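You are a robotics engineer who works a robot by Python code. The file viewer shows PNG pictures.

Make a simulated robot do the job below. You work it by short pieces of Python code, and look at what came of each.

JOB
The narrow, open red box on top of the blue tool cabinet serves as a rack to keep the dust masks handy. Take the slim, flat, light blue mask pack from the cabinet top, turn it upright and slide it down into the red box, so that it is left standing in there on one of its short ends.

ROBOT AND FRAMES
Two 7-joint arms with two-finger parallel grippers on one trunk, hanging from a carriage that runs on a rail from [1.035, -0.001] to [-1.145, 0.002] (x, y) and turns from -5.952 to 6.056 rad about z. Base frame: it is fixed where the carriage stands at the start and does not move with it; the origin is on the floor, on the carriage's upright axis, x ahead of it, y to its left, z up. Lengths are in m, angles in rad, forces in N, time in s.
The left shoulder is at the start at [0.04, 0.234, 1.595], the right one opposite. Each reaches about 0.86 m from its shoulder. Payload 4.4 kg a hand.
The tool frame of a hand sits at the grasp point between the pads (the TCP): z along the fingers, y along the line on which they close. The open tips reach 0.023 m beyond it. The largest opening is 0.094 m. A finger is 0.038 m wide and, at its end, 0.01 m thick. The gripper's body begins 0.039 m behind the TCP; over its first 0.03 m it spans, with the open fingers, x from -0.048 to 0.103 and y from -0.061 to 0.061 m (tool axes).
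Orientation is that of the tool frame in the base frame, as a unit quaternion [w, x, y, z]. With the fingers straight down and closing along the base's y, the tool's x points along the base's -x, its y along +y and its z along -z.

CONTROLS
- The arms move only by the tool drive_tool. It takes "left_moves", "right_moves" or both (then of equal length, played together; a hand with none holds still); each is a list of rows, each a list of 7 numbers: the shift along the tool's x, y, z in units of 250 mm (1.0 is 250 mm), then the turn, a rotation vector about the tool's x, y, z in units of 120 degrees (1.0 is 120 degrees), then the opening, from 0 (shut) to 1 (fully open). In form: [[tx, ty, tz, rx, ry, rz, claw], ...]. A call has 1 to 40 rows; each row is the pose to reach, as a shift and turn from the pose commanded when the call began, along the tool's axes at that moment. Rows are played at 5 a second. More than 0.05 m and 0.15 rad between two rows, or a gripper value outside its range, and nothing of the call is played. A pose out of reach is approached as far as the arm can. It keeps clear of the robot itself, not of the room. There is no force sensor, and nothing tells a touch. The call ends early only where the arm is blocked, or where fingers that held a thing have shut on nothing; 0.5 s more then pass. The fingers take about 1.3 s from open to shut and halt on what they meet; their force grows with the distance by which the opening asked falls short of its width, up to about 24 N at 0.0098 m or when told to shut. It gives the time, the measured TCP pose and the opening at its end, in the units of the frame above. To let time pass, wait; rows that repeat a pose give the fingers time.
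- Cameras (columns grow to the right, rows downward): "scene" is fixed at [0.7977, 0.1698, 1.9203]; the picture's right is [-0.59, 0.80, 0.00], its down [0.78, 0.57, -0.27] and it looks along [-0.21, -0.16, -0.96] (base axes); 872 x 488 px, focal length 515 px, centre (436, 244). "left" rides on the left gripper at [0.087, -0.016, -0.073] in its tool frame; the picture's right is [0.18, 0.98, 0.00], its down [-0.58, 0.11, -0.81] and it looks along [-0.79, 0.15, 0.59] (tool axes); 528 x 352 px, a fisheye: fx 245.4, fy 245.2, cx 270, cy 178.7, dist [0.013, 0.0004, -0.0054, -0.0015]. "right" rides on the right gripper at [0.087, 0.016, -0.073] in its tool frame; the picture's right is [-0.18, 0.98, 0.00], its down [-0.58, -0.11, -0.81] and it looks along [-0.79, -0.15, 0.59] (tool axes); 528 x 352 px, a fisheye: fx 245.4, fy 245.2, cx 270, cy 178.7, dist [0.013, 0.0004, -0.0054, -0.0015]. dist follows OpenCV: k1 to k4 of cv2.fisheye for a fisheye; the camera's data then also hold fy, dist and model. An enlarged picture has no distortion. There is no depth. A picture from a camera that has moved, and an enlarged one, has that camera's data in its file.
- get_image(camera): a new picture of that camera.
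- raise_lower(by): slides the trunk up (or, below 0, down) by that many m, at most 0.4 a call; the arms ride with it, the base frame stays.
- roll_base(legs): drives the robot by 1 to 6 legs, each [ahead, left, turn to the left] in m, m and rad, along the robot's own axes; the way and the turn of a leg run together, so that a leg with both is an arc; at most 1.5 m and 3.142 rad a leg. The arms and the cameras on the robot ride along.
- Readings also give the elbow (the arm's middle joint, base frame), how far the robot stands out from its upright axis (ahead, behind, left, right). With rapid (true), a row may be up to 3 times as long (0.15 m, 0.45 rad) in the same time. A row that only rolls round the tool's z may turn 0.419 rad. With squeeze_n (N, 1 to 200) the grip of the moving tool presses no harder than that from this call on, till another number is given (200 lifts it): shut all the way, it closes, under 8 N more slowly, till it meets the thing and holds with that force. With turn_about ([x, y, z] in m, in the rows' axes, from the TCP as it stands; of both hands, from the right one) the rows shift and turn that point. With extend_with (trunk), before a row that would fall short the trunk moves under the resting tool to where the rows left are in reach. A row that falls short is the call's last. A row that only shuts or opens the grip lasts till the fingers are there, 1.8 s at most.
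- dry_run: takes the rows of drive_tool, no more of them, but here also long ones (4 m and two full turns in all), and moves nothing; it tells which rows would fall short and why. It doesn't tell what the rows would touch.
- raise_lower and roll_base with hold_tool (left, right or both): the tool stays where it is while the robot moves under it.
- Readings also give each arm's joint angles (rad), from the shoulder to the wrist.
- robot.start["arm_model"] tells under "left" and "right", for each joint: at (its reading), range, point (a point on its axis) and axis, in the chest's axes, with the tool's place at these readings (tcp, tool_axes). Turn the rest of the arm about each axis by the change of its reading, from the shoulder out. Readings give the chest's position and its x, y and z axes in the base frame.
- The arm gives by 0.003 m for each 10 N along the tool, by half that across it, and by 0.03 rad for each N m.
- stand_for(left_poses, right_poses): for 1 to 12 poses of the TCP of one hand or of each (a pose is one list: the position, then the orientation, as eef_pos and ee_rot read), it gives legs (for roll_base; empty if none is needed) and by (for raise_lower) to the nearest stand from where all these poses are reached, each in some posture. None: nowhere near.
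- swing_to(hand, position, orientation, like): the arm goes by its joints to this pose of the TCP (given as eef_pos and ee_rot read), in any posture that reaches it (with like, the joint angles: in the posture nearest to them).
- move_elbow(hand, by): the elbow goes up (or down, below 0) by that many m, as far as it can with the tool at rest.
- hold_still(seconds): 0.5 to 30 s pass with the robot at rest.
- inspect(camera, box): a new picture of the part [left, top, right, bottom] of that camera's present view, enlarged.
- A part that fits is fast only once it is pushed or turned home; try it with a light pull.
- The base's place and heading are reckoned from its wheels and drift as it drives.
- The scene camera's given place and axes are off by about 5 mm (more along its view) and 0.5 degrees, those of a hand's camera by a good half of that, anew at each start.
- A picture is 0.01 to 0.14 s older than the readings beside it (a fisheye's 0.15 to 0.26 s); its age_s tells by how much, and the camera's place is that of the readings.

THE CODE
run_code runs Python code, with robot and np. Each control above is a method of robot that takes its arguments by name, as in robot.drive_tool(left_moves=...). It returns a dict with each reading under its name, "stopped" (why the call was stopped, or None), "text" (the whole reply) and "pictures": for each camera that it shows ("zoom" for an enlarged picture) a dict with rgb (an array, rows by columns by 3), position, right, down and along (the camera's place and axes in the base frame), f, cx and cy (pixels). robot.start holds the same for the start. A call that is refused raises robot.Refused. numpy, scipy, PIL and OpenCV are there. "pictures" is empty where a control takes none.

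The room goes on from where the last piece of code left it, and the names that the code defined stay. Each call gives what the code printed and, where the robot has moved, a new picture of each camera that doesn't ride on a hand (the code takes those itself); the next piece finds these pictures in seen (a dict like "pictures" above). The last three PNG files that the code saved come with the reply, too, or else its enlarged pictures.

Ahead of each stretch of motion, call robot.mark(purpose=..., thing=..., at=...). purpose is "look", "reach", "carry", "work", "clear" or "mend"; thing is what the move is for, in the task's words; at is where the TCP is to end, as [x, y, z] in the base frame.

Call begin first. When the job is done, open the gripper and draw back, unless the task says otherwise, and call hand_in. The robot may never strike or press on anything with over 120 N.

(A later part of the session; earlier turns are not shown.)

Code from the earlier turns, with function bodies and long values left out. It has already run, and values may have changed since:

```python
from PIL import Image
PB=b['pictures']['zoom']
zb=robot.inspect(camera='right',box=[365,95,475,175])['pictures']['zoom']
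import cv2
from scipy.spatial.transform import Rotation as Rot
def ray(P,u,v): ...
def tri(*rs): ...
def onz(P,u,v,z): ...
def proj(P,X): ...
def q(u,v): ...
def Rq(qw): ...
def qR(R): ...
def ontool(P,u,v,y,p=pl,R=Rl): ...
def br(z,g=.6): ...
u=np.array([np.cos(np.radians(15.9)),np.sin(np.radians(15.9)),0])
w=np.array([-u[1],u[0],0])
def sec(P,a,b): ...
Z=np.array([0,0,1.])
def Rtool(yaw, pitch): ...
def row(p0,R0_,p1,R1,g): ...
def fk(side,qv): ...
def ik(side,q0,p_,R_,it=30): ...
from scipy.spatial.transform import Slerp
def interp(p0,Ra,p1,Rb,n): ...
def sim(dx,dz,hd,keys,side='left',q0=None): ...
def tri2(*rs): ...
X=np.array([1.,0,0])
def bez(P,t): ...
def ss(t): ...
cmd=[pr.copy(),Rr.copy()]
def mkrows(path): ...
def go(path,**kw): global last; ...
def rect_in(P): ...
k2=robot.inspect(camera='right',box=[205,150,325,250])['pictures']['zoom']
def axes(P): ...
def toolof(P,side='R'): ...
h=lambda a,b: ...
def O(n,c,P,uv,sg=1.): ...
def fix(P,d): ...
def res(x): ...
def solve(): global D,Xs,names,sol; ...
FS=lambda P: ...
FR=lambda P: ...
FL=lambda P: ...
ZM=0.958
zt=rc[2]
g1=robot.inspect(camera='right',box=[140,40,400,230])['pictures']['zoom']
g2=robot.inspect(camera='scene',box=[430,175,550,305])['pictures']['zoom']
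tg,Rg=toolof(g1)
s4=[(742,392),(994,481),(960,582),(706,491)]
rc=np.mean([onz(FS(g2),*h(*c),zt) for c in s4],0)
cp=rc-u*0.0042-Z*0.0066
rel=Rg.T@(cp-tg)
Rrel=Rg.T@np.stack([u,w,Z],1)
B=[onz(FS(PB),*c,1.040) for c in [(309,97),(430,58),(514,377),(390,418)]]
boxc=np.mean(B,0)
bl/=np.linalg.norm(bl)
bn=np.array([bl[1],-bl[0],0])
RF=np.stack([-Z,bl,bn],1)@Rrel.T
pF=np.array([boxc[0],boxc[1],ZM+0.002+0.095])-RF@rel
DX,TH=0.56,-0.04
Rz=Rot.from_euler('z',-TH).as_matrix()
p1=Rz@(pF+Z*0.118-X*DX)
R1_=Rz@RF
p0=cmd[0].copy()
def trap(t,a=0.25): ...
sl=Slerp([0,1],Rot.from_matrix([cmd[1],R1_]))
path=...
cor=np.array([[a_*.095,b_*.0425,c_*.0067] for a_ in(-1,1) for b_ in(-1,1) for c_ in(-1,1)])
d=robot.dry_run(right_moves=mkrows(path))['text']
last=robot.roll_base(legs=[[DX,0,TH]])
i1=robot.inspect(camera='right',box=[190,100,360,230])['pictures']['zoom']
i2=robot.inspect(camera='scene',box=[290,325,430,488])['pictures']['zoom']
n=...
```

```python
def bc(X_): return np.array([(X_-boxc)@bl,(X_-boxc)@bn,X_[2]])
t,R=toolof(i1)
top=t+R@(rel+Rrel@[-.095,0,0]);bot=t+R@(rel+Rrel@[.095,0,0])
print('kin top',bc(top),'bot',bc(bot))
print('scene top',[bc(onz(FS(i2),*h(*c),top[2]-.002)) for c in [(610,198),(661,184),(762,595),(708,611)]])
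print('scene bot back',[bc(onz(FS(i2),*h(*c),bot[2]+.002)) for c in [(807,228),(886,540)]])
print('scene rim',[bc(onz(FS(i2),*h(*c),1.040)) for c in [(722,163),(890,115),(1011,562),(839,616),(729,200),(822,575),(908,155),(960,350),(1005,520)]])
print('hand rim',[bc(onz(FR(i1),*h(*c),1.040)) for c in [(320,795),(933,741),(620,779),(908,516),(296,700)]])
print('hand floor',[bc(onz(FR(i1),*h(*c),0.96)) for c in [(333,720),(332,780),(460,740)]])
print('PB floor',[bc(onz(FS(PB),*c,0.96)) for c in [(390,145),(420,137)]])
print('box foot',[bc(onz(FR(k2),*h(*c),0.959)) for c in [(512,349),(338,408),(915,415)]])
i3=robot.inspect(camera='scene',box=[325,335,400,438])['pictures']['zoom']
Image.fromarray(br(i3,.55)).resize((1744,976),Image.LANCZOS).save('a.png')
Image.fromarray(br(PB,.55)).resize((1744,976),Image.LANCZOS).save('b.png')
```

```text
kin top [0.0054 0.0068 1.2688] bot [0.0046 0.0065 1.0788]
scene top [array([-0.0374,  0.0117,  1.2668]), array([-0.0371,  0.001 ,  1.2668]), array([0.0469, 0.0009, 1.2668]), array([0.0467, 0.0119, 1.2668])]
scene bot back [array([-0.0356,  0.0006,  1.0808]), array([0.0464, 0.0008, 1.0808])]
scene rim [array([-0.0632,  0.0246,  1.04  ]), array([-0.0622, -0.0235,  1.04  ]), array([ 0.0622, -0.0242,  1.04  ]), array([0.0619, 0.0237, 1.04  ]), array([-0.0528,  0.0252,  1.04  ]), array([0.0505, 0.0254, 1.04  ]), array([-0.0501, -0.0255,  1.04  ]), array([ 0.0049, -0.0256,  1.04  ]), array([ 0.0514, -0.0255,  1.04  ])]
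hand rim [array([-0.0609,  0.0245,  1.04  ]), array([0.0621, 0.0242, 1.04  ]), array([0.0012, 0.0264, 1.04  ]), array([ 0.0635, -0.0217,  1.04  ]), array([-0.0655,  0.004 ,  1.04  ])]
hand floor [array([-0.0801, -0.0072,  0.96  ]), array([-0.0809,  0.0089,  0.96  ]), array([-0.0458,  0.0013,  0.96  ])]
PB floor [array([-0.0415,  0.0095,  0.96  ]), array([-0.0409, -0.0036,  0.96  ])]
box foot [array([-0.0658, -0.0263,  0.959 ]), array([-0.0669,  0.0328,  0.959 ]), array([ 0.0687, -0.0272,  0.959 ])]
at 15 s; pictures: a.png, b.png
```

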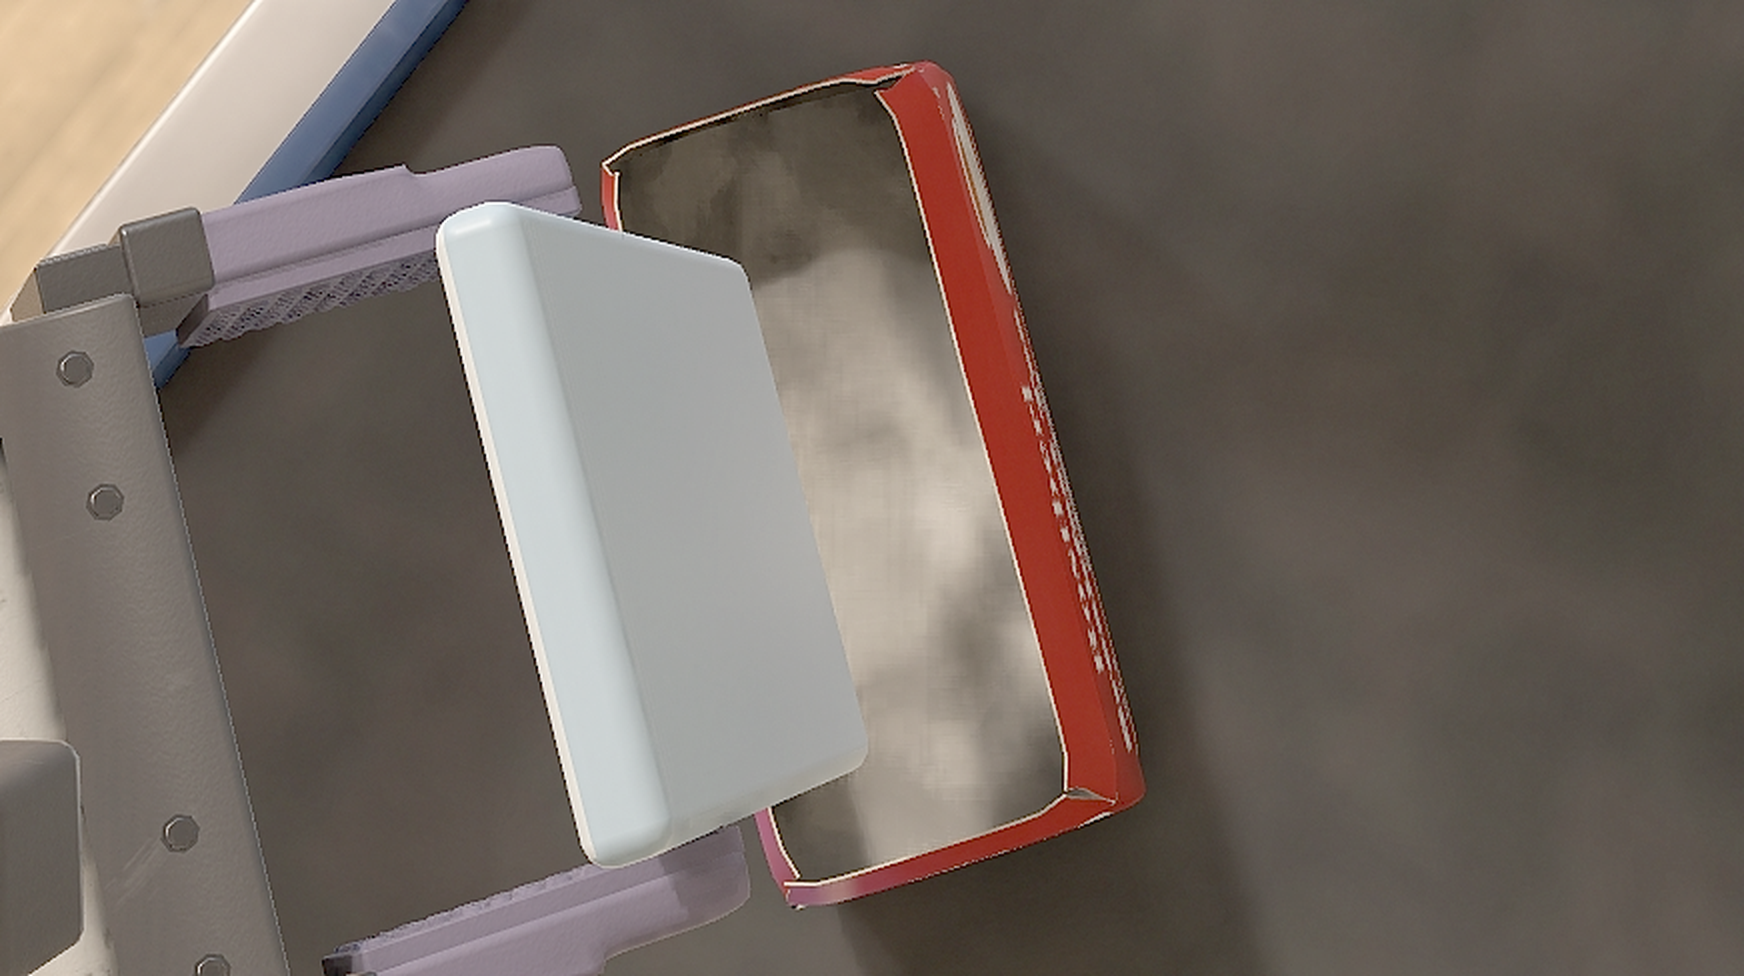

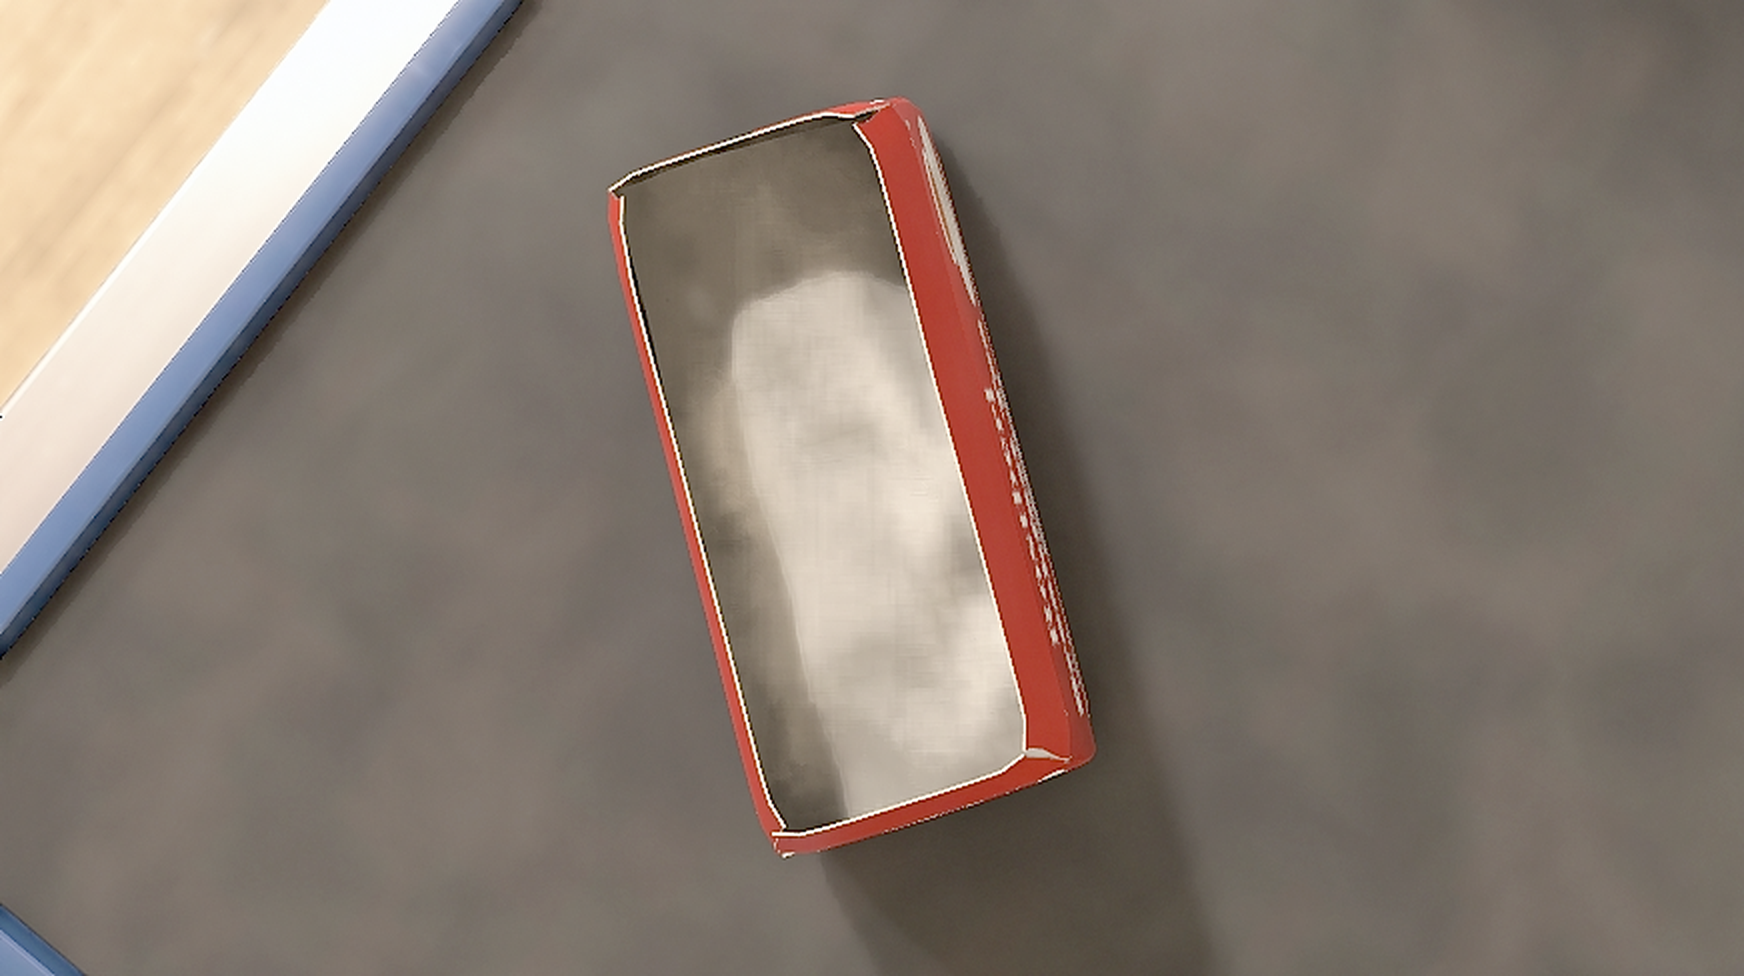

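```python
i4=robot.inspect(camera='right',box=[232,150,340,215])['pictures']['zoom']
i5=robot.inspect(camera='right',box=[232,180,280,215])['pictures']['zoom']
def ortho(P,z,sc_=6000,L=.075,W=.036):
    a_,b_=np.meshgrid(np.arange(-L,L,1/sc_),np.arange(-W,W,1/sc_))
    Xw=boxc*[1,1,0]+a_[...,None]*bl+b_[...,None]*bn+Z*z
    uv=proj(P,Xw.reshape(-1,3)).reshape(*a_.shape,2).astype(np.float32)-.5
    return cv2.remap(br(P,.6),uv[...,0],uv[...,1],cv2.INTER_CUBIC)
for z in (.96,.98,.99,1.0,1.01,1.02): print(z,bc(onz(FR(zb),*q(455,468),z)),bc(onz(FR(zb),*q(565,428),z)),bc(onz(FR(zb),*q(385,458),z)))
Image.fromarray(br(i4,.6)).resize((1056,1056),Image.LANCZOS).save('a.png')
Image.fromarray(br(i5,.5)).resize((1056,1056),Image.LANCZOS).save('b.png')
Image.fromarray(np.vstack([np.hstack([ortho(P,z,3600) for P in (FS(PB),FR(i4),FR(zb))]) for z in (.96,.98,1.0,1.015)])).save('c.png')
```

```text
0.96 [0.1164 0.0464 0.96  ] [0.1219 0.0066 0.96  ] [0.0833 0.0532 0.96  ]
0.98 [0.0882 0.0367 0.98  ] [ 0.0934 -0.001   0.98  ] [0.0568 0.0433 0.98  ]
0.99 [0.0741 0.0319 0.99  ] [ 0.0792 -0.0048  0.99  ] [0.0436 0.0383 0.99  ]
1.0 [0.06   0.0271 1.    ] [ 0.065  -0.0086  1.    ] [0.0303 0.0333 1.    ]
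1.01 [0.0459 0.0223 1.01  ] [ 0.0507 -0.0124  1.01  ] [0.0171 0.0283 1.01  ]
1.02 [0.0318 0.0175 1.02  ] [ 0.0365 -0.0162  1.02  ] [0.0038 0.0233 1.02  ]
at 15 s; pictures: a.png, b.png, c.png
```

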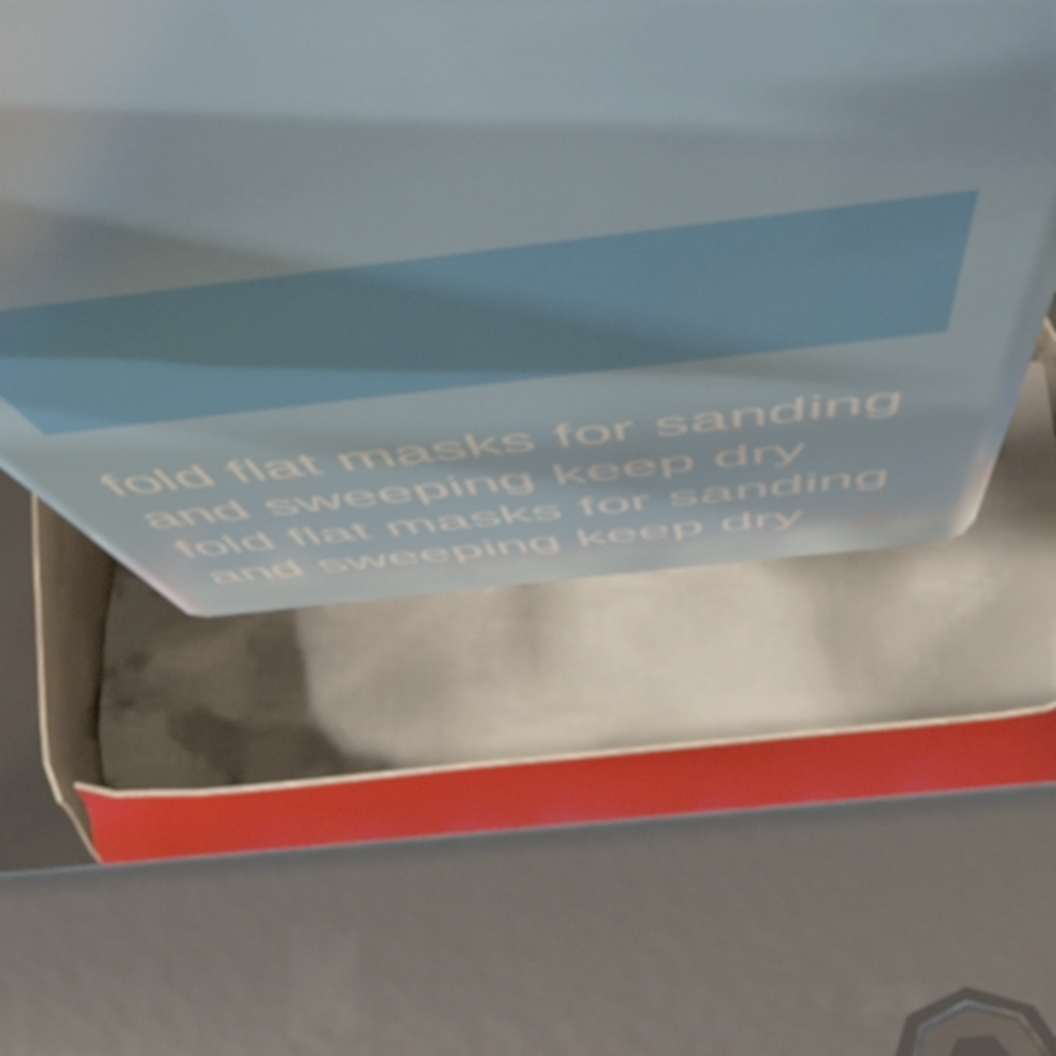

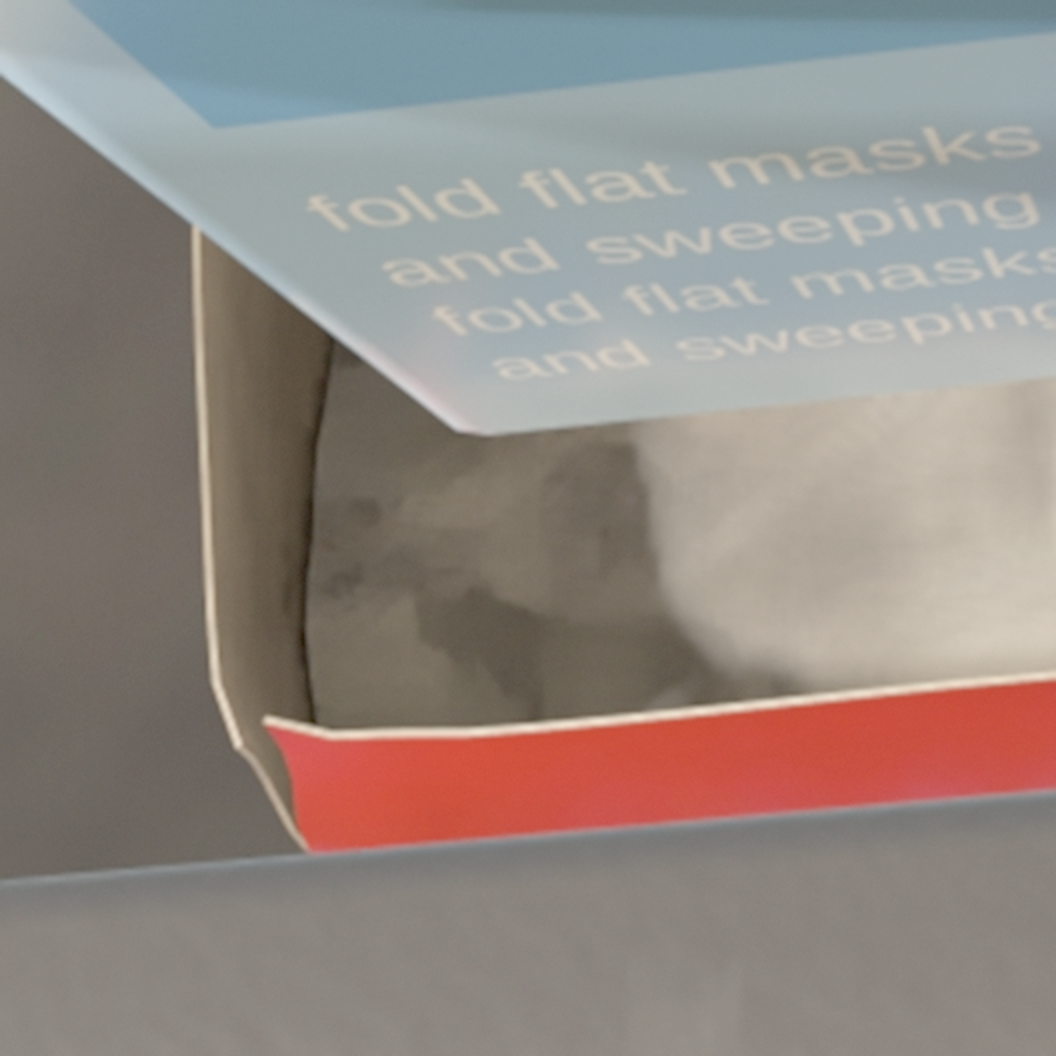

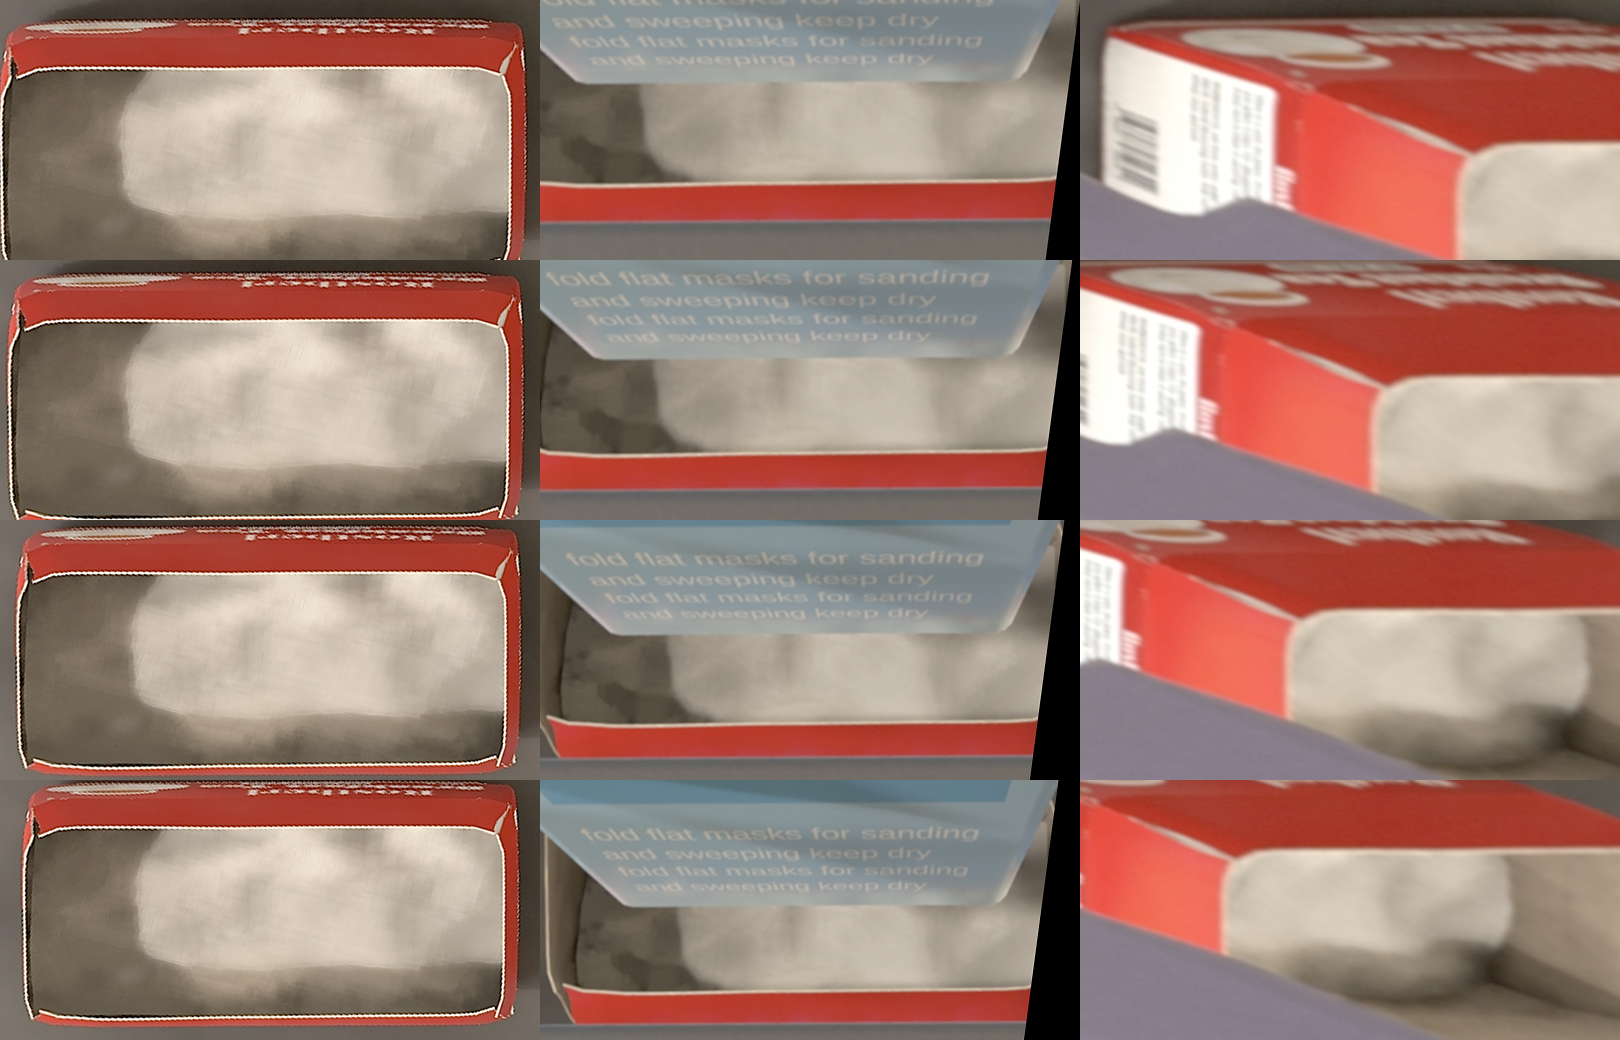

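```python
SC=3000;Lh,Wh=.072,.034
a_,b_=np.meshgrid(np.arange(-Lh,Lh,1/SC),np.arange(-Wh,Wh,1/SC))
def avgpic(cam,box,n=6):
    ps=[robot.inspect(camera=cam,box=box)['pictures']['zoom'] for _ in range(n)]
    P=dict(ps[0]);P['rgb']=np.mean([p_['rgb'].astype(float) for p_ in ps],0);return P
i4a=avgpic('right',[232,160,345,222]);i3a=avgpic('scene',[325,335,400,438])
def og(P,z,packocc=False):
    Xw=boxc*[1,1,0]+a_[...,None]*bl+b_[...,None]*bn+Z*z
    uv=proj(P,Xw.reshape(-1,3)).reshape(*a_.shape,2).astype(np.float32)-.5
    g=cv2.remap(np.log(P['rgb'].mean(2)+8).astype(np.float32),uv[...,0],uv[...,1],cv2.INTER_LINEAR)
    c=bc(P['position']);k=(1.04-z)/(c[2]-z)
    ar=a_+(c[0]-a_)*k;br_=b_+(c[1]-b_)*k
    m=(abs(ar)<.059)&(abs(br_)<.0225)
    if packocc:
        k=(1.08-z)/(c[2]-z);ap=a_+(c[0]-a_)*k;bp=b_+(c[1]-b_)*k
        m&=((bp>.0145) if c[1]>0 else (bp<-.002))|(abs(ap-.005)>.055)
    m=m.astype(np.float32)
    G=lambda x,s_:cv2.GaussianBlur(x*m,(0,0),s_)/(cv2.GaussianBlur(m,(0,0),s_)+1e-6)
    return (G(g,2)-G(g,10))*m,m
zs=np.arange(.96,1.03,.001)
def sweep(P,Q,po=False,qo=False,sg=16):
    out=[]
    for z in zs:
        A,ma=og(P,z,po);Bq,mb=og(Q,z,qo);m=ma*mb;G=lambda x:cv2.GaussianBlur(x*m,(0,0),sg)
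        out.append(np.where(G(m)>.35,G(A*Bq)/np.sqrt(G(A*A)*G(Bq*Bq)+1e-12),-1))
    return np.array(out)
for nm,V in [('scene-oblique',sweep(FS(PB),FR(zb))),('scene-hand',sweep(FS(PB),FR(i4a),False,True)),('scene2-hand',sweep(FS(i3a),FR(i4a),True,True)),('hand-oblique',sweep(FR(i4a),FR(zb),True))]:
    print(nm,' columns bl=-50..50')
    for bb in (-.02,-.012,-.004,.004,.012,.02):
        j=int((bb+Wh)*SC);print('%6.3f'%bb,' '.join(('%.3f(%2d)'%(zs[V[:,j,i].argmax()],V[:,j,i].max()*100) if V[:,j,i].max()>.5 else '    -    ') for i in ((np.arange(-.05,.051,.01)+Lh)*SC).astype(int)))
ims=[og(P,1.003,o_)[0] for P,o_ in ((FS(PB),0),(FS(i3a),1),(FR(i4a),1),(FR(zb),0))]
Image.fromarray(np.clip(128+np.vstack([np.hstack(ims[:2]),np.hstack(ims[2:])])*900,0,255).astype(np.uint8)).resize((1728,816)).save('a.png')
```

```text
scene-oblique  columns bl=-50..50
-0.020     -         -         -         -         -         -     1.029(68)     -         -         -         -    
-0.012     -     1.024(58)     -         -     1.014(70) 1.013(71) 1.026(65) 1.024(54)     -         -         -    
-0.004     -         -         -         -         -     0.996(56)     -     0.998(61) 0.997(80) 0.996(68) 0.995(60)
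 0.004     -         -         -         -     0.998(73) 0.995(71) 0.997(70) 0.997(88) 0.997(91) 0.996(81) 0.996(75)
 0.012     -         -     1.019(52)     -     0.998(89) 0.997(87) 0.996(90) 0.996(95) 0.997(94) 0.997(78) 0.996(76)
 0.020     -         -     1.018(59)     -     0.999(59) 0.998(67) 0.998(76) 0.998(89) 0.997(77)     -     0.999(59)
scene-hand  columns bl=-50..50
-0.020     -         -         -         -         -         -         -         -         -         -         -    
-0.012     -         -         -         -         -         -         -         -         -         -         -    
-0.004 1.000(88) 1.002(93) 1.002(91) 0.996(67) 0.992(90) 0.994(86) 0.995(60) 0.995(79) 0.997(70) 1.000(81) 0.992(70)
 0.004 1.000(82) 1.003(92) 1.002(89) 0.995(78) 0.993(87) 0.991(80) 0.991(56) 0.992(74) 0.995(79) 0.997(77) 0.992(65)
 0.012 0.997(71) 1.001(87) 1.001(81) 0.995(82) 0.994(81) 0.989(59)     -     0.991(71) 0.993(82)     -         -    
 0.020 1.028(59)     -         -         -     1.011(54)     -     1.024(50)     -         -         -         -    
scene2-hand  columns bl=-50..50
-0.020     -         -         -         -         -         -         -         -         -         -         -    
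-0.012     -         -         -         -         -         -         -         -         -         -         -    
-0.004 1.000(90) 1.001(97) 1.001(95) 0.995(80) 0.989(92) 0.992(88) 0.997(62) 0.992(72) 0.985(67) 0.979(71) 0.983(75)
 0.004 1.001(86) 1.001(96) 1.001(96) 0.995(82) 0.989(90) 0.991(86) 0.992(70) 0.993(78) 0.987(71) 0.987(64) 0.987(79)
 0.012 0.995(67) 0.992(83) 0.992(86) 0.991(84) 0.989(88) 0.989(82) 0.990(71) 0.992(82) 0.992(85) 0.992(86) 0.991(85)
 0.020     -         -         -         -         -         -         -         -         -         -         -    
hand-oblique  columns bl=-50..50
-0.020     -         -         -         -         -         -         -         -         -         -         -    
-0.012     -         -         -         -         -         -         -         -         -         -         -    
-0.004     -         -         -         -         -     0.996(86) 0.996(56) 0.997(68) 0.997(53) 0.997(60)     -    
 0.004     -         -         -     1.021(60)     -     0.996(71) 0.984(53) 0.997(58) 0.997(69) 0.996(69) 0.971(57)
 0.012     -         -         -         -     1.002(53)     -     0.984(53) 0.995(65) 0.996(78) 0.995(54) 0.971(66)
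 0.020     -         -         -         -         -         -         -     1.014(64) 1.013(56) 1.011(70) 1.011(72)
at 15 s; pictures: a.png
```

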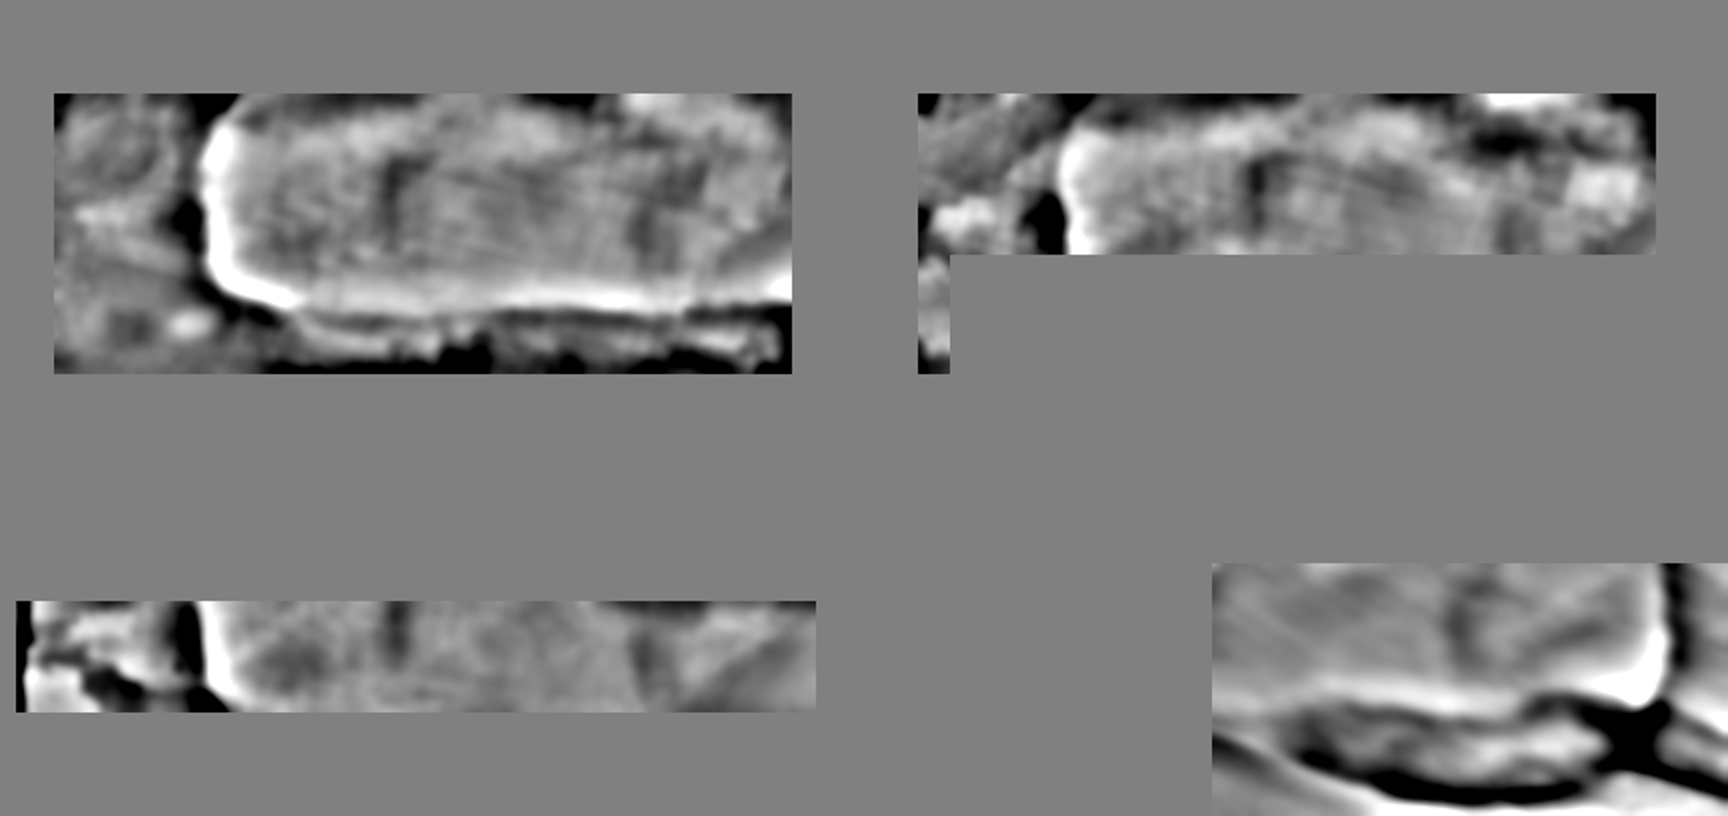

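```python
t,R=toolof(i1);cmd[0],cmd[1]=t.copy(),R.copy()
foot=rel+Rrel@np.array([.095,0,-.0067])   # back bottom edge, tool frame
def place(l_,n_,z,lean):
    th=np.radians(lean);dn=-Z*np.cos(th)+bn*np.sin(th)
    R_=np.stack([dn,bl,np.cross(dn,bl)],1)@Rrel.T
    return boxc*[1,1,0]+bl*l_+bn*n_+Z*z-R_@foot,R_
f0=bc(t+R@foot);print(f0)
pE,RE=place(0,-0.0188,0.9975,6.5)
sl=Slerp([0,1],Rot.from_matrix([R,RE]));path=[]
for t_ in np.linspace(0,1,13)[1:]:
    k=ss(t_**.85);R_=sl(ss(t_)).as_matrix()
    f_=f0+(np.array([0,-0.0188,0.9975])-f0)*np.array([ss(t_*2),k,k])
    path.append((boxc*[1,1,0]+bl*f_[0]+bn*f_[1]+Z*f_[2]-R_@foot,R_,0.0))
d=robot.dry_run(right_moves=mkrows(path))['text'];print(d)
if d.startswith('every row'):
    robot.mark(purpose='carry',thing='light blue mask pack into the red box',at=[float(x) for x in pE])
    go(path,squeeze_n=8)
```

```text
[ 0.0046 -0.0002  1.0788]
rows 12 max step [0.01  0.014]
every row is in reach
rows 12 max step [0.01  0.014]
time: 17.7
left_eef_pos: [1.128, 0.2695, 1.2409]
left_ee_rot: [0.0, 0.019, 1.0, 0.0]
left_grip_width: 0.094
left_joint angles: [0.504, 0.248, -0.133, 1.539, 0.311, -2.009, 0.134]
left_elbow: [0.8252, 0.3131, 1.2933]
right_eef_pos: [0.8681, 0.0704, 1.1308]
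right_ee_rot: [-0.485, 0.266, 0.817, 0.159]
right_grip_width: 0.0847
right_joint angles: [0.401, 0.089, -0.965, 1.342, 1.443, -1.618, 1.48]
right_elbow: [0.7633, -0.2494, 1.2586]
right joints allow a turn about the tool's z of: [1.571, -4.363]
trunk travel left (down, up): [-0.732, 0.038]
robot x, y, heading: [0.5641, 0.0012, -0.034]
stands out: [0.597, 0.094, 0.386, 0.321]
chest position: [0.5689, -0.0004, 1.5967]
chest axes: [[0.9993, -0.0364, 0.0], [0.0364, 0.9993, 0.0], [0.0, 0.0, 1.0]]
stopped None err [-0.0001 -0.0005 -0.0012] [ 0.0009 -0.0031  0.0053]
at 18 s; pictures: scene
```

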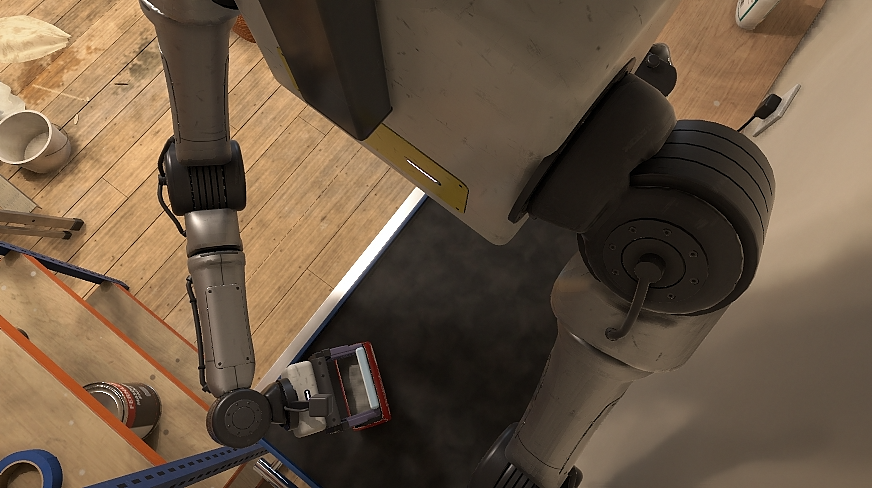

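```python
j1=robot.inspect(camera='right',box=[140,40,400,230])['pictures']['zoom']
j2=robot.inspect(camera='scene',box=[325,335,400,438])['pictures']['zoom']
j3=robot.inspect(camera='right',box=[190,100,360,230])['pictures']['zoom']
for z,n in ((j1,'a'),(j2,'b'),(j3,'c')):
    h_,w_=z['rgb'].shape[:2]
    Image.fromarray(br(z,.6)).resize((2*w_,2*h_),Image.LANCZOS).save(n+'.png')
t,R=toolof(j1);print(t-cmd[0],Rot.from_matrix(R@cmd[1].T).as_rotvec(),bc(t+R@foot))
```

```text
[ 0.0018  0.0002 -0.0011] [ 0.0002 -0.0024  0.0065] [ 0.0013 -0.0172  0.9964]
at 18 s; pictures: a.png, b.png, c.png
```

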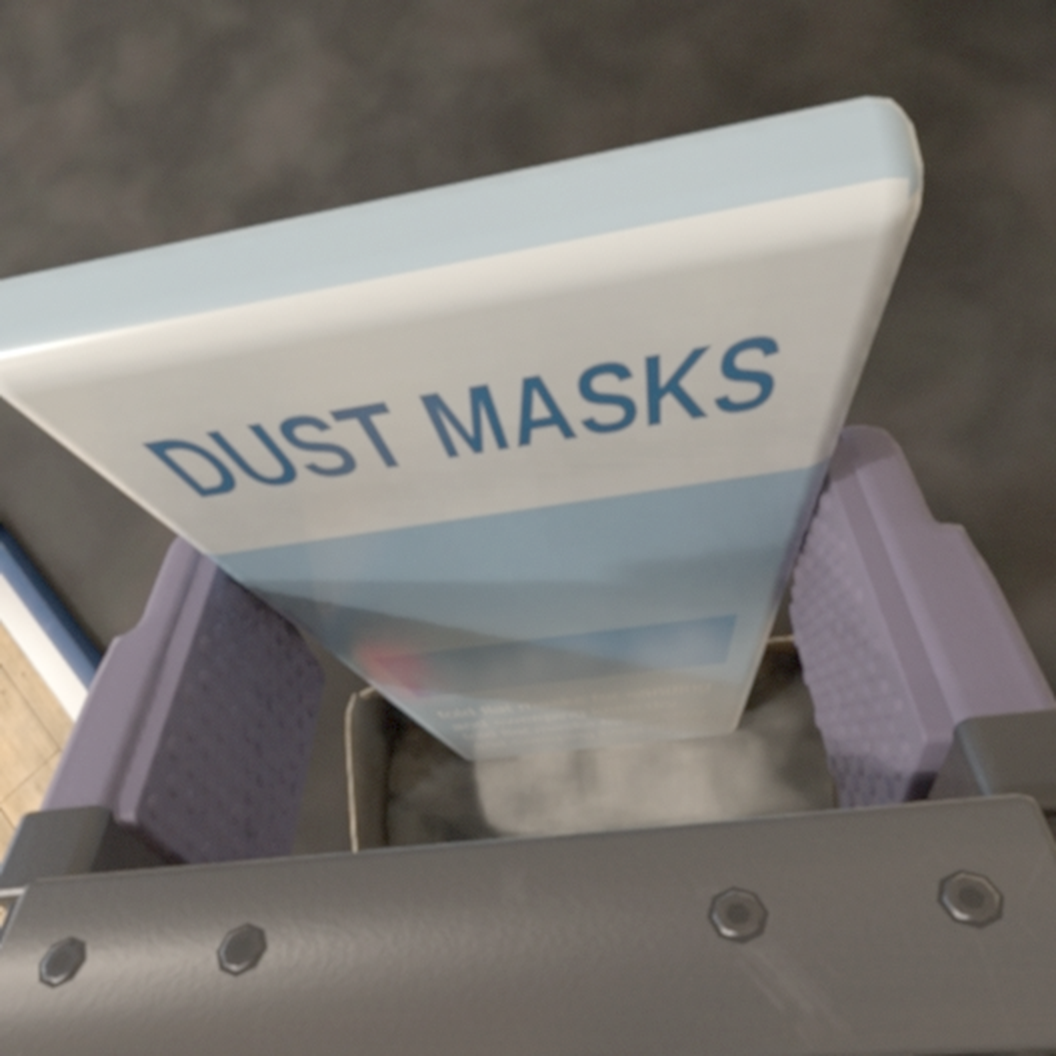

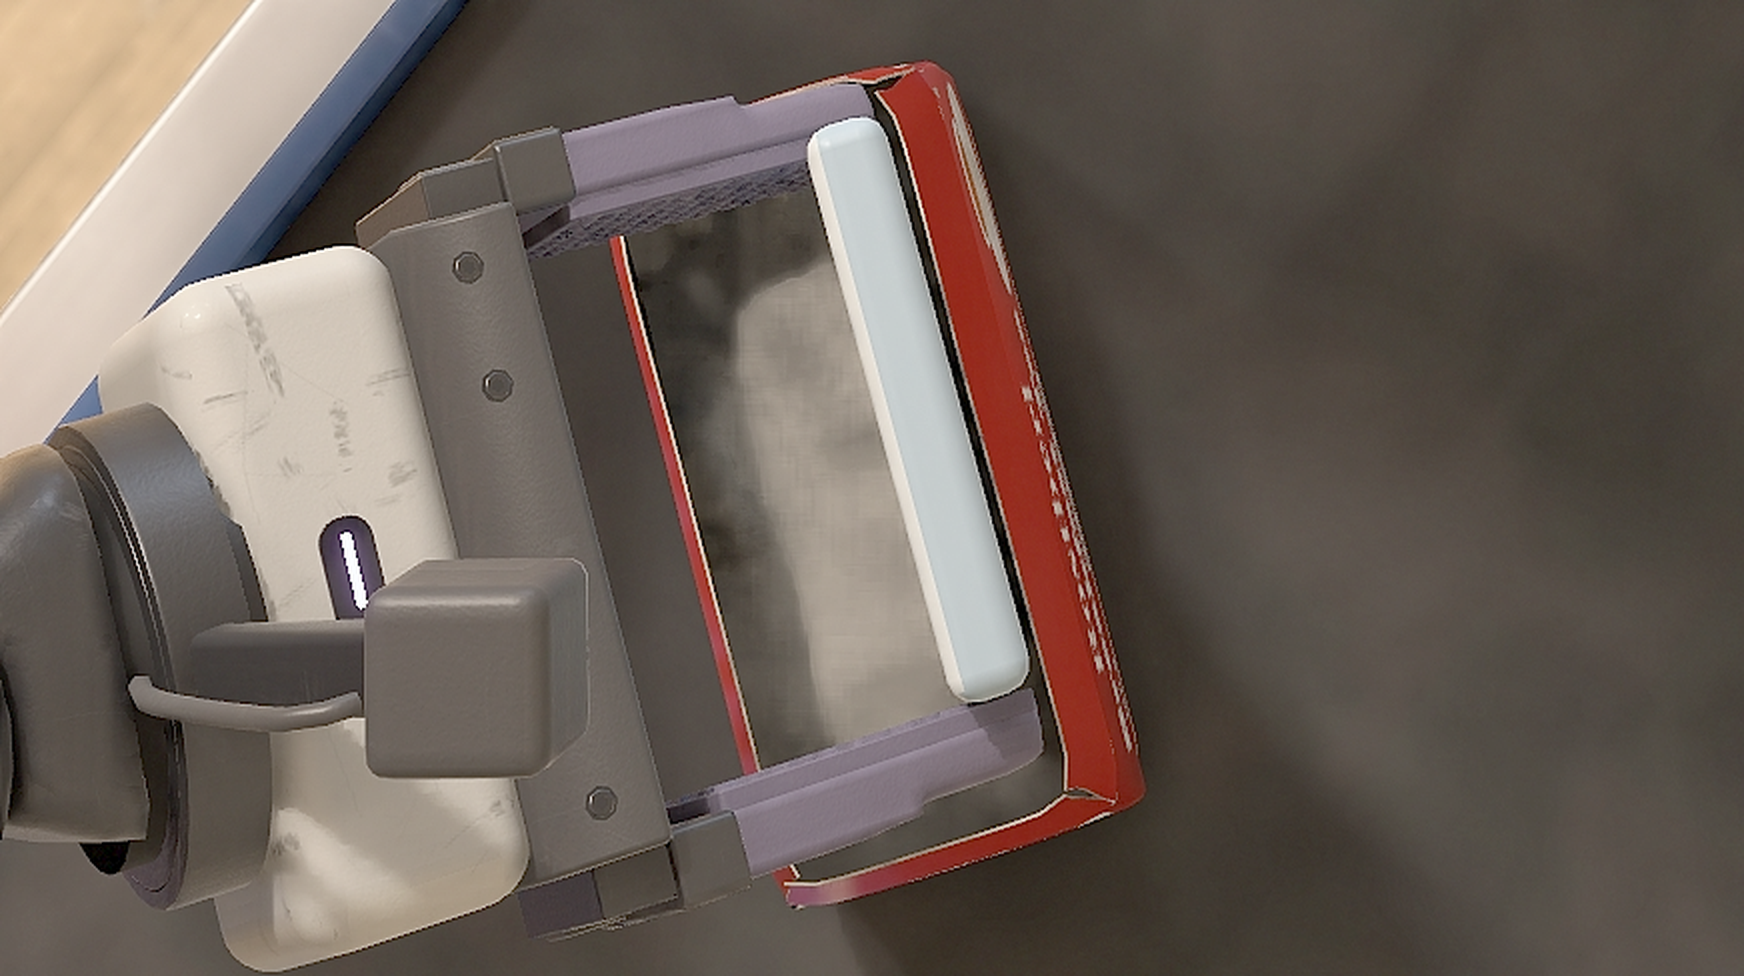

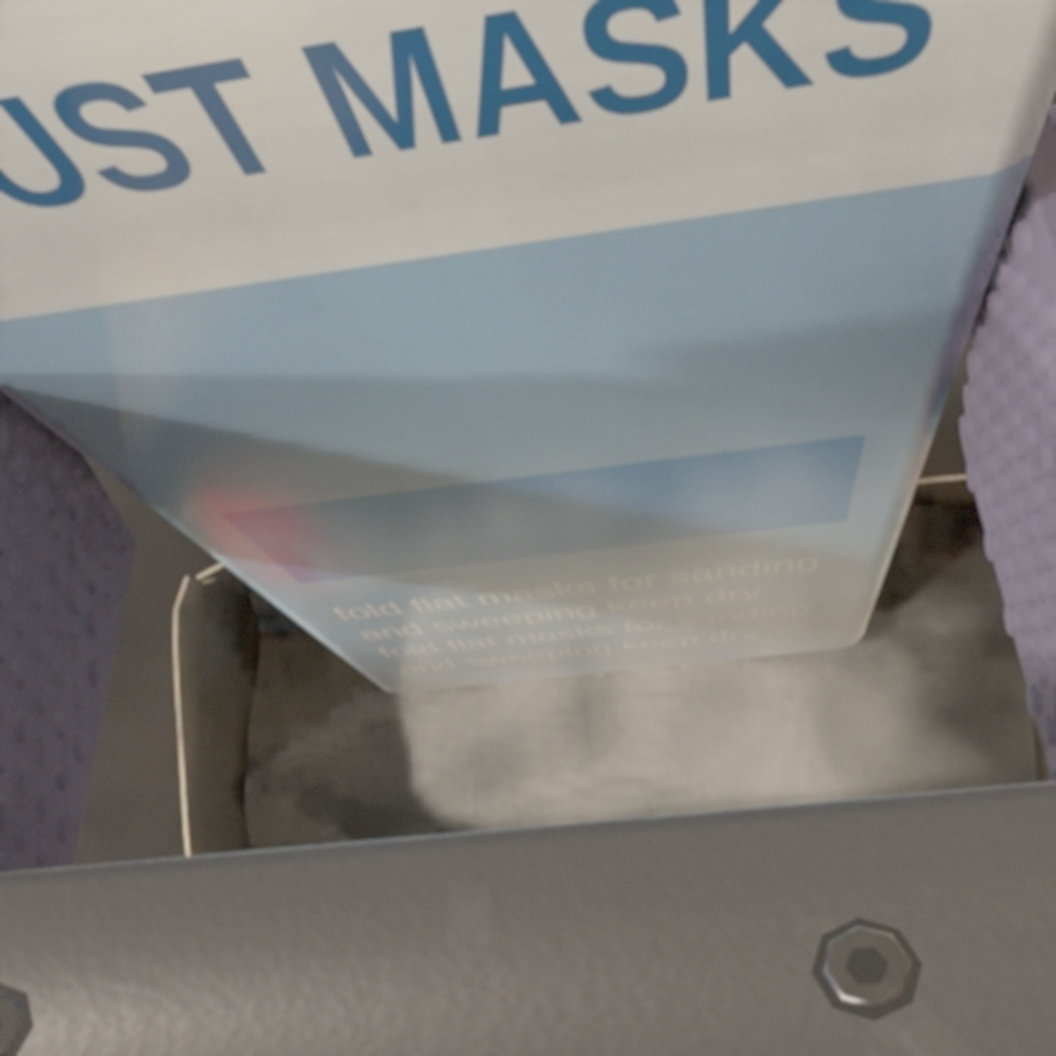

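```python
p0=cmd[0].copy();RE=cmd[1].copy()
path=[(p0-bn*.0015-Z*.001,RE,0.),(p0-bn*.0018-Z*.003,RE,0.)]
robot.mark(purpose='carry',thing='light blue mask pack into the red box',at=[float(x) for x in path[-1][0]])
go(path)
```

```text
rows 2 max step [0.002 0.   ]
time: 18.5
left_eef_pos: [1.1279, 0.2694, 1.2408]
left_ee_rot: [0.0, 0.019, 1.0, 0.0]
left_grip_width: 0.094
left_joint angles: [0.504, 0.248, -0.133, 1.539, 0.311, -2.009, 0.134]
left_elbow: [0.8252, 0.3131, 1.2933]
right_eef_pos: [0.8644, 0.0728, 1.1277]
right_ee_rot: [-0.485, 0.266, 0.817, 0.159]
right_grip_width: 0.0847
right_joint angles: [0.396, 0.086, -0.969, 1.337, 1.44, -1.613, 1.473]
right_elbow: [0.7608, -0.2485, 1.2595]
right joints allow a turn about the tool's z of: [1.571, -4.363]
trunk travel left (down, up): [-0.732, 0.038]
robot x, y, heading: [0.5641, 0.0012, -0.034]
stands out: [0.597, 0.094, 0.386, 0.32]
chest position: [0.5689, -0.0004, 1.5967]
chest axes: [[0.9993, -0.0364, -0.0001], [0.0364, 0.9993, 0.0], [0.0001, 0.0, 1.0]]
stopped None err [-0.0024  0.0008 -0.0013] [ 0.0009 -0.0031  0.0053]
at 18 s; pictures: scene
```

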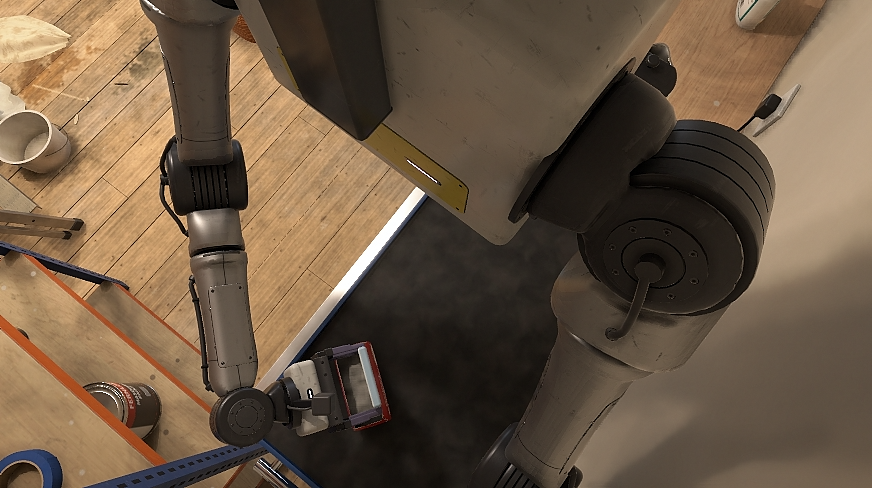

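```python
def chk():
    global n2,n3
    n2=robot.inspect(camera='scene',box=[325,335,400,438])['pictures']['zoom']
    n3=robot.inspect(camera='right',box=[190,100,360,230])['pictures']['zoom']
    for z,n in ((n2,'b'),(n3,'c')):
        h_,w_=z['rgb'].shape[:2]
        Image.fromarray(br(z,.6)).resize((2*w_,2*h_),Image.LANCZOS).save(n+'.png')
    t,R=toolof(n3);print(t-cmd[0],Rot.from_matrix(R@cmd[1].T).as_rotvec(),bc(t+R@foot))
    g=lambda P:P['rgb'].mean(2)[0:110,20:480].astype(np.float32)
    print('slip px',cv2.phaseCorrelate(g(j3),g(n3),cv2.createHanningWindow((460,110),cv2.CV_32F)))
chk()
```

```text
[-0.0016 -0.0004 -0.0005] [ 0.0013 -0.0032  0.0041] [-0.0009 -0.0214  0.994 ]
slip px ((0.012670354216368196, -0.03226180191055761), 0.9280309714211358)
at 18 s; pictures: b.png, c.png
```

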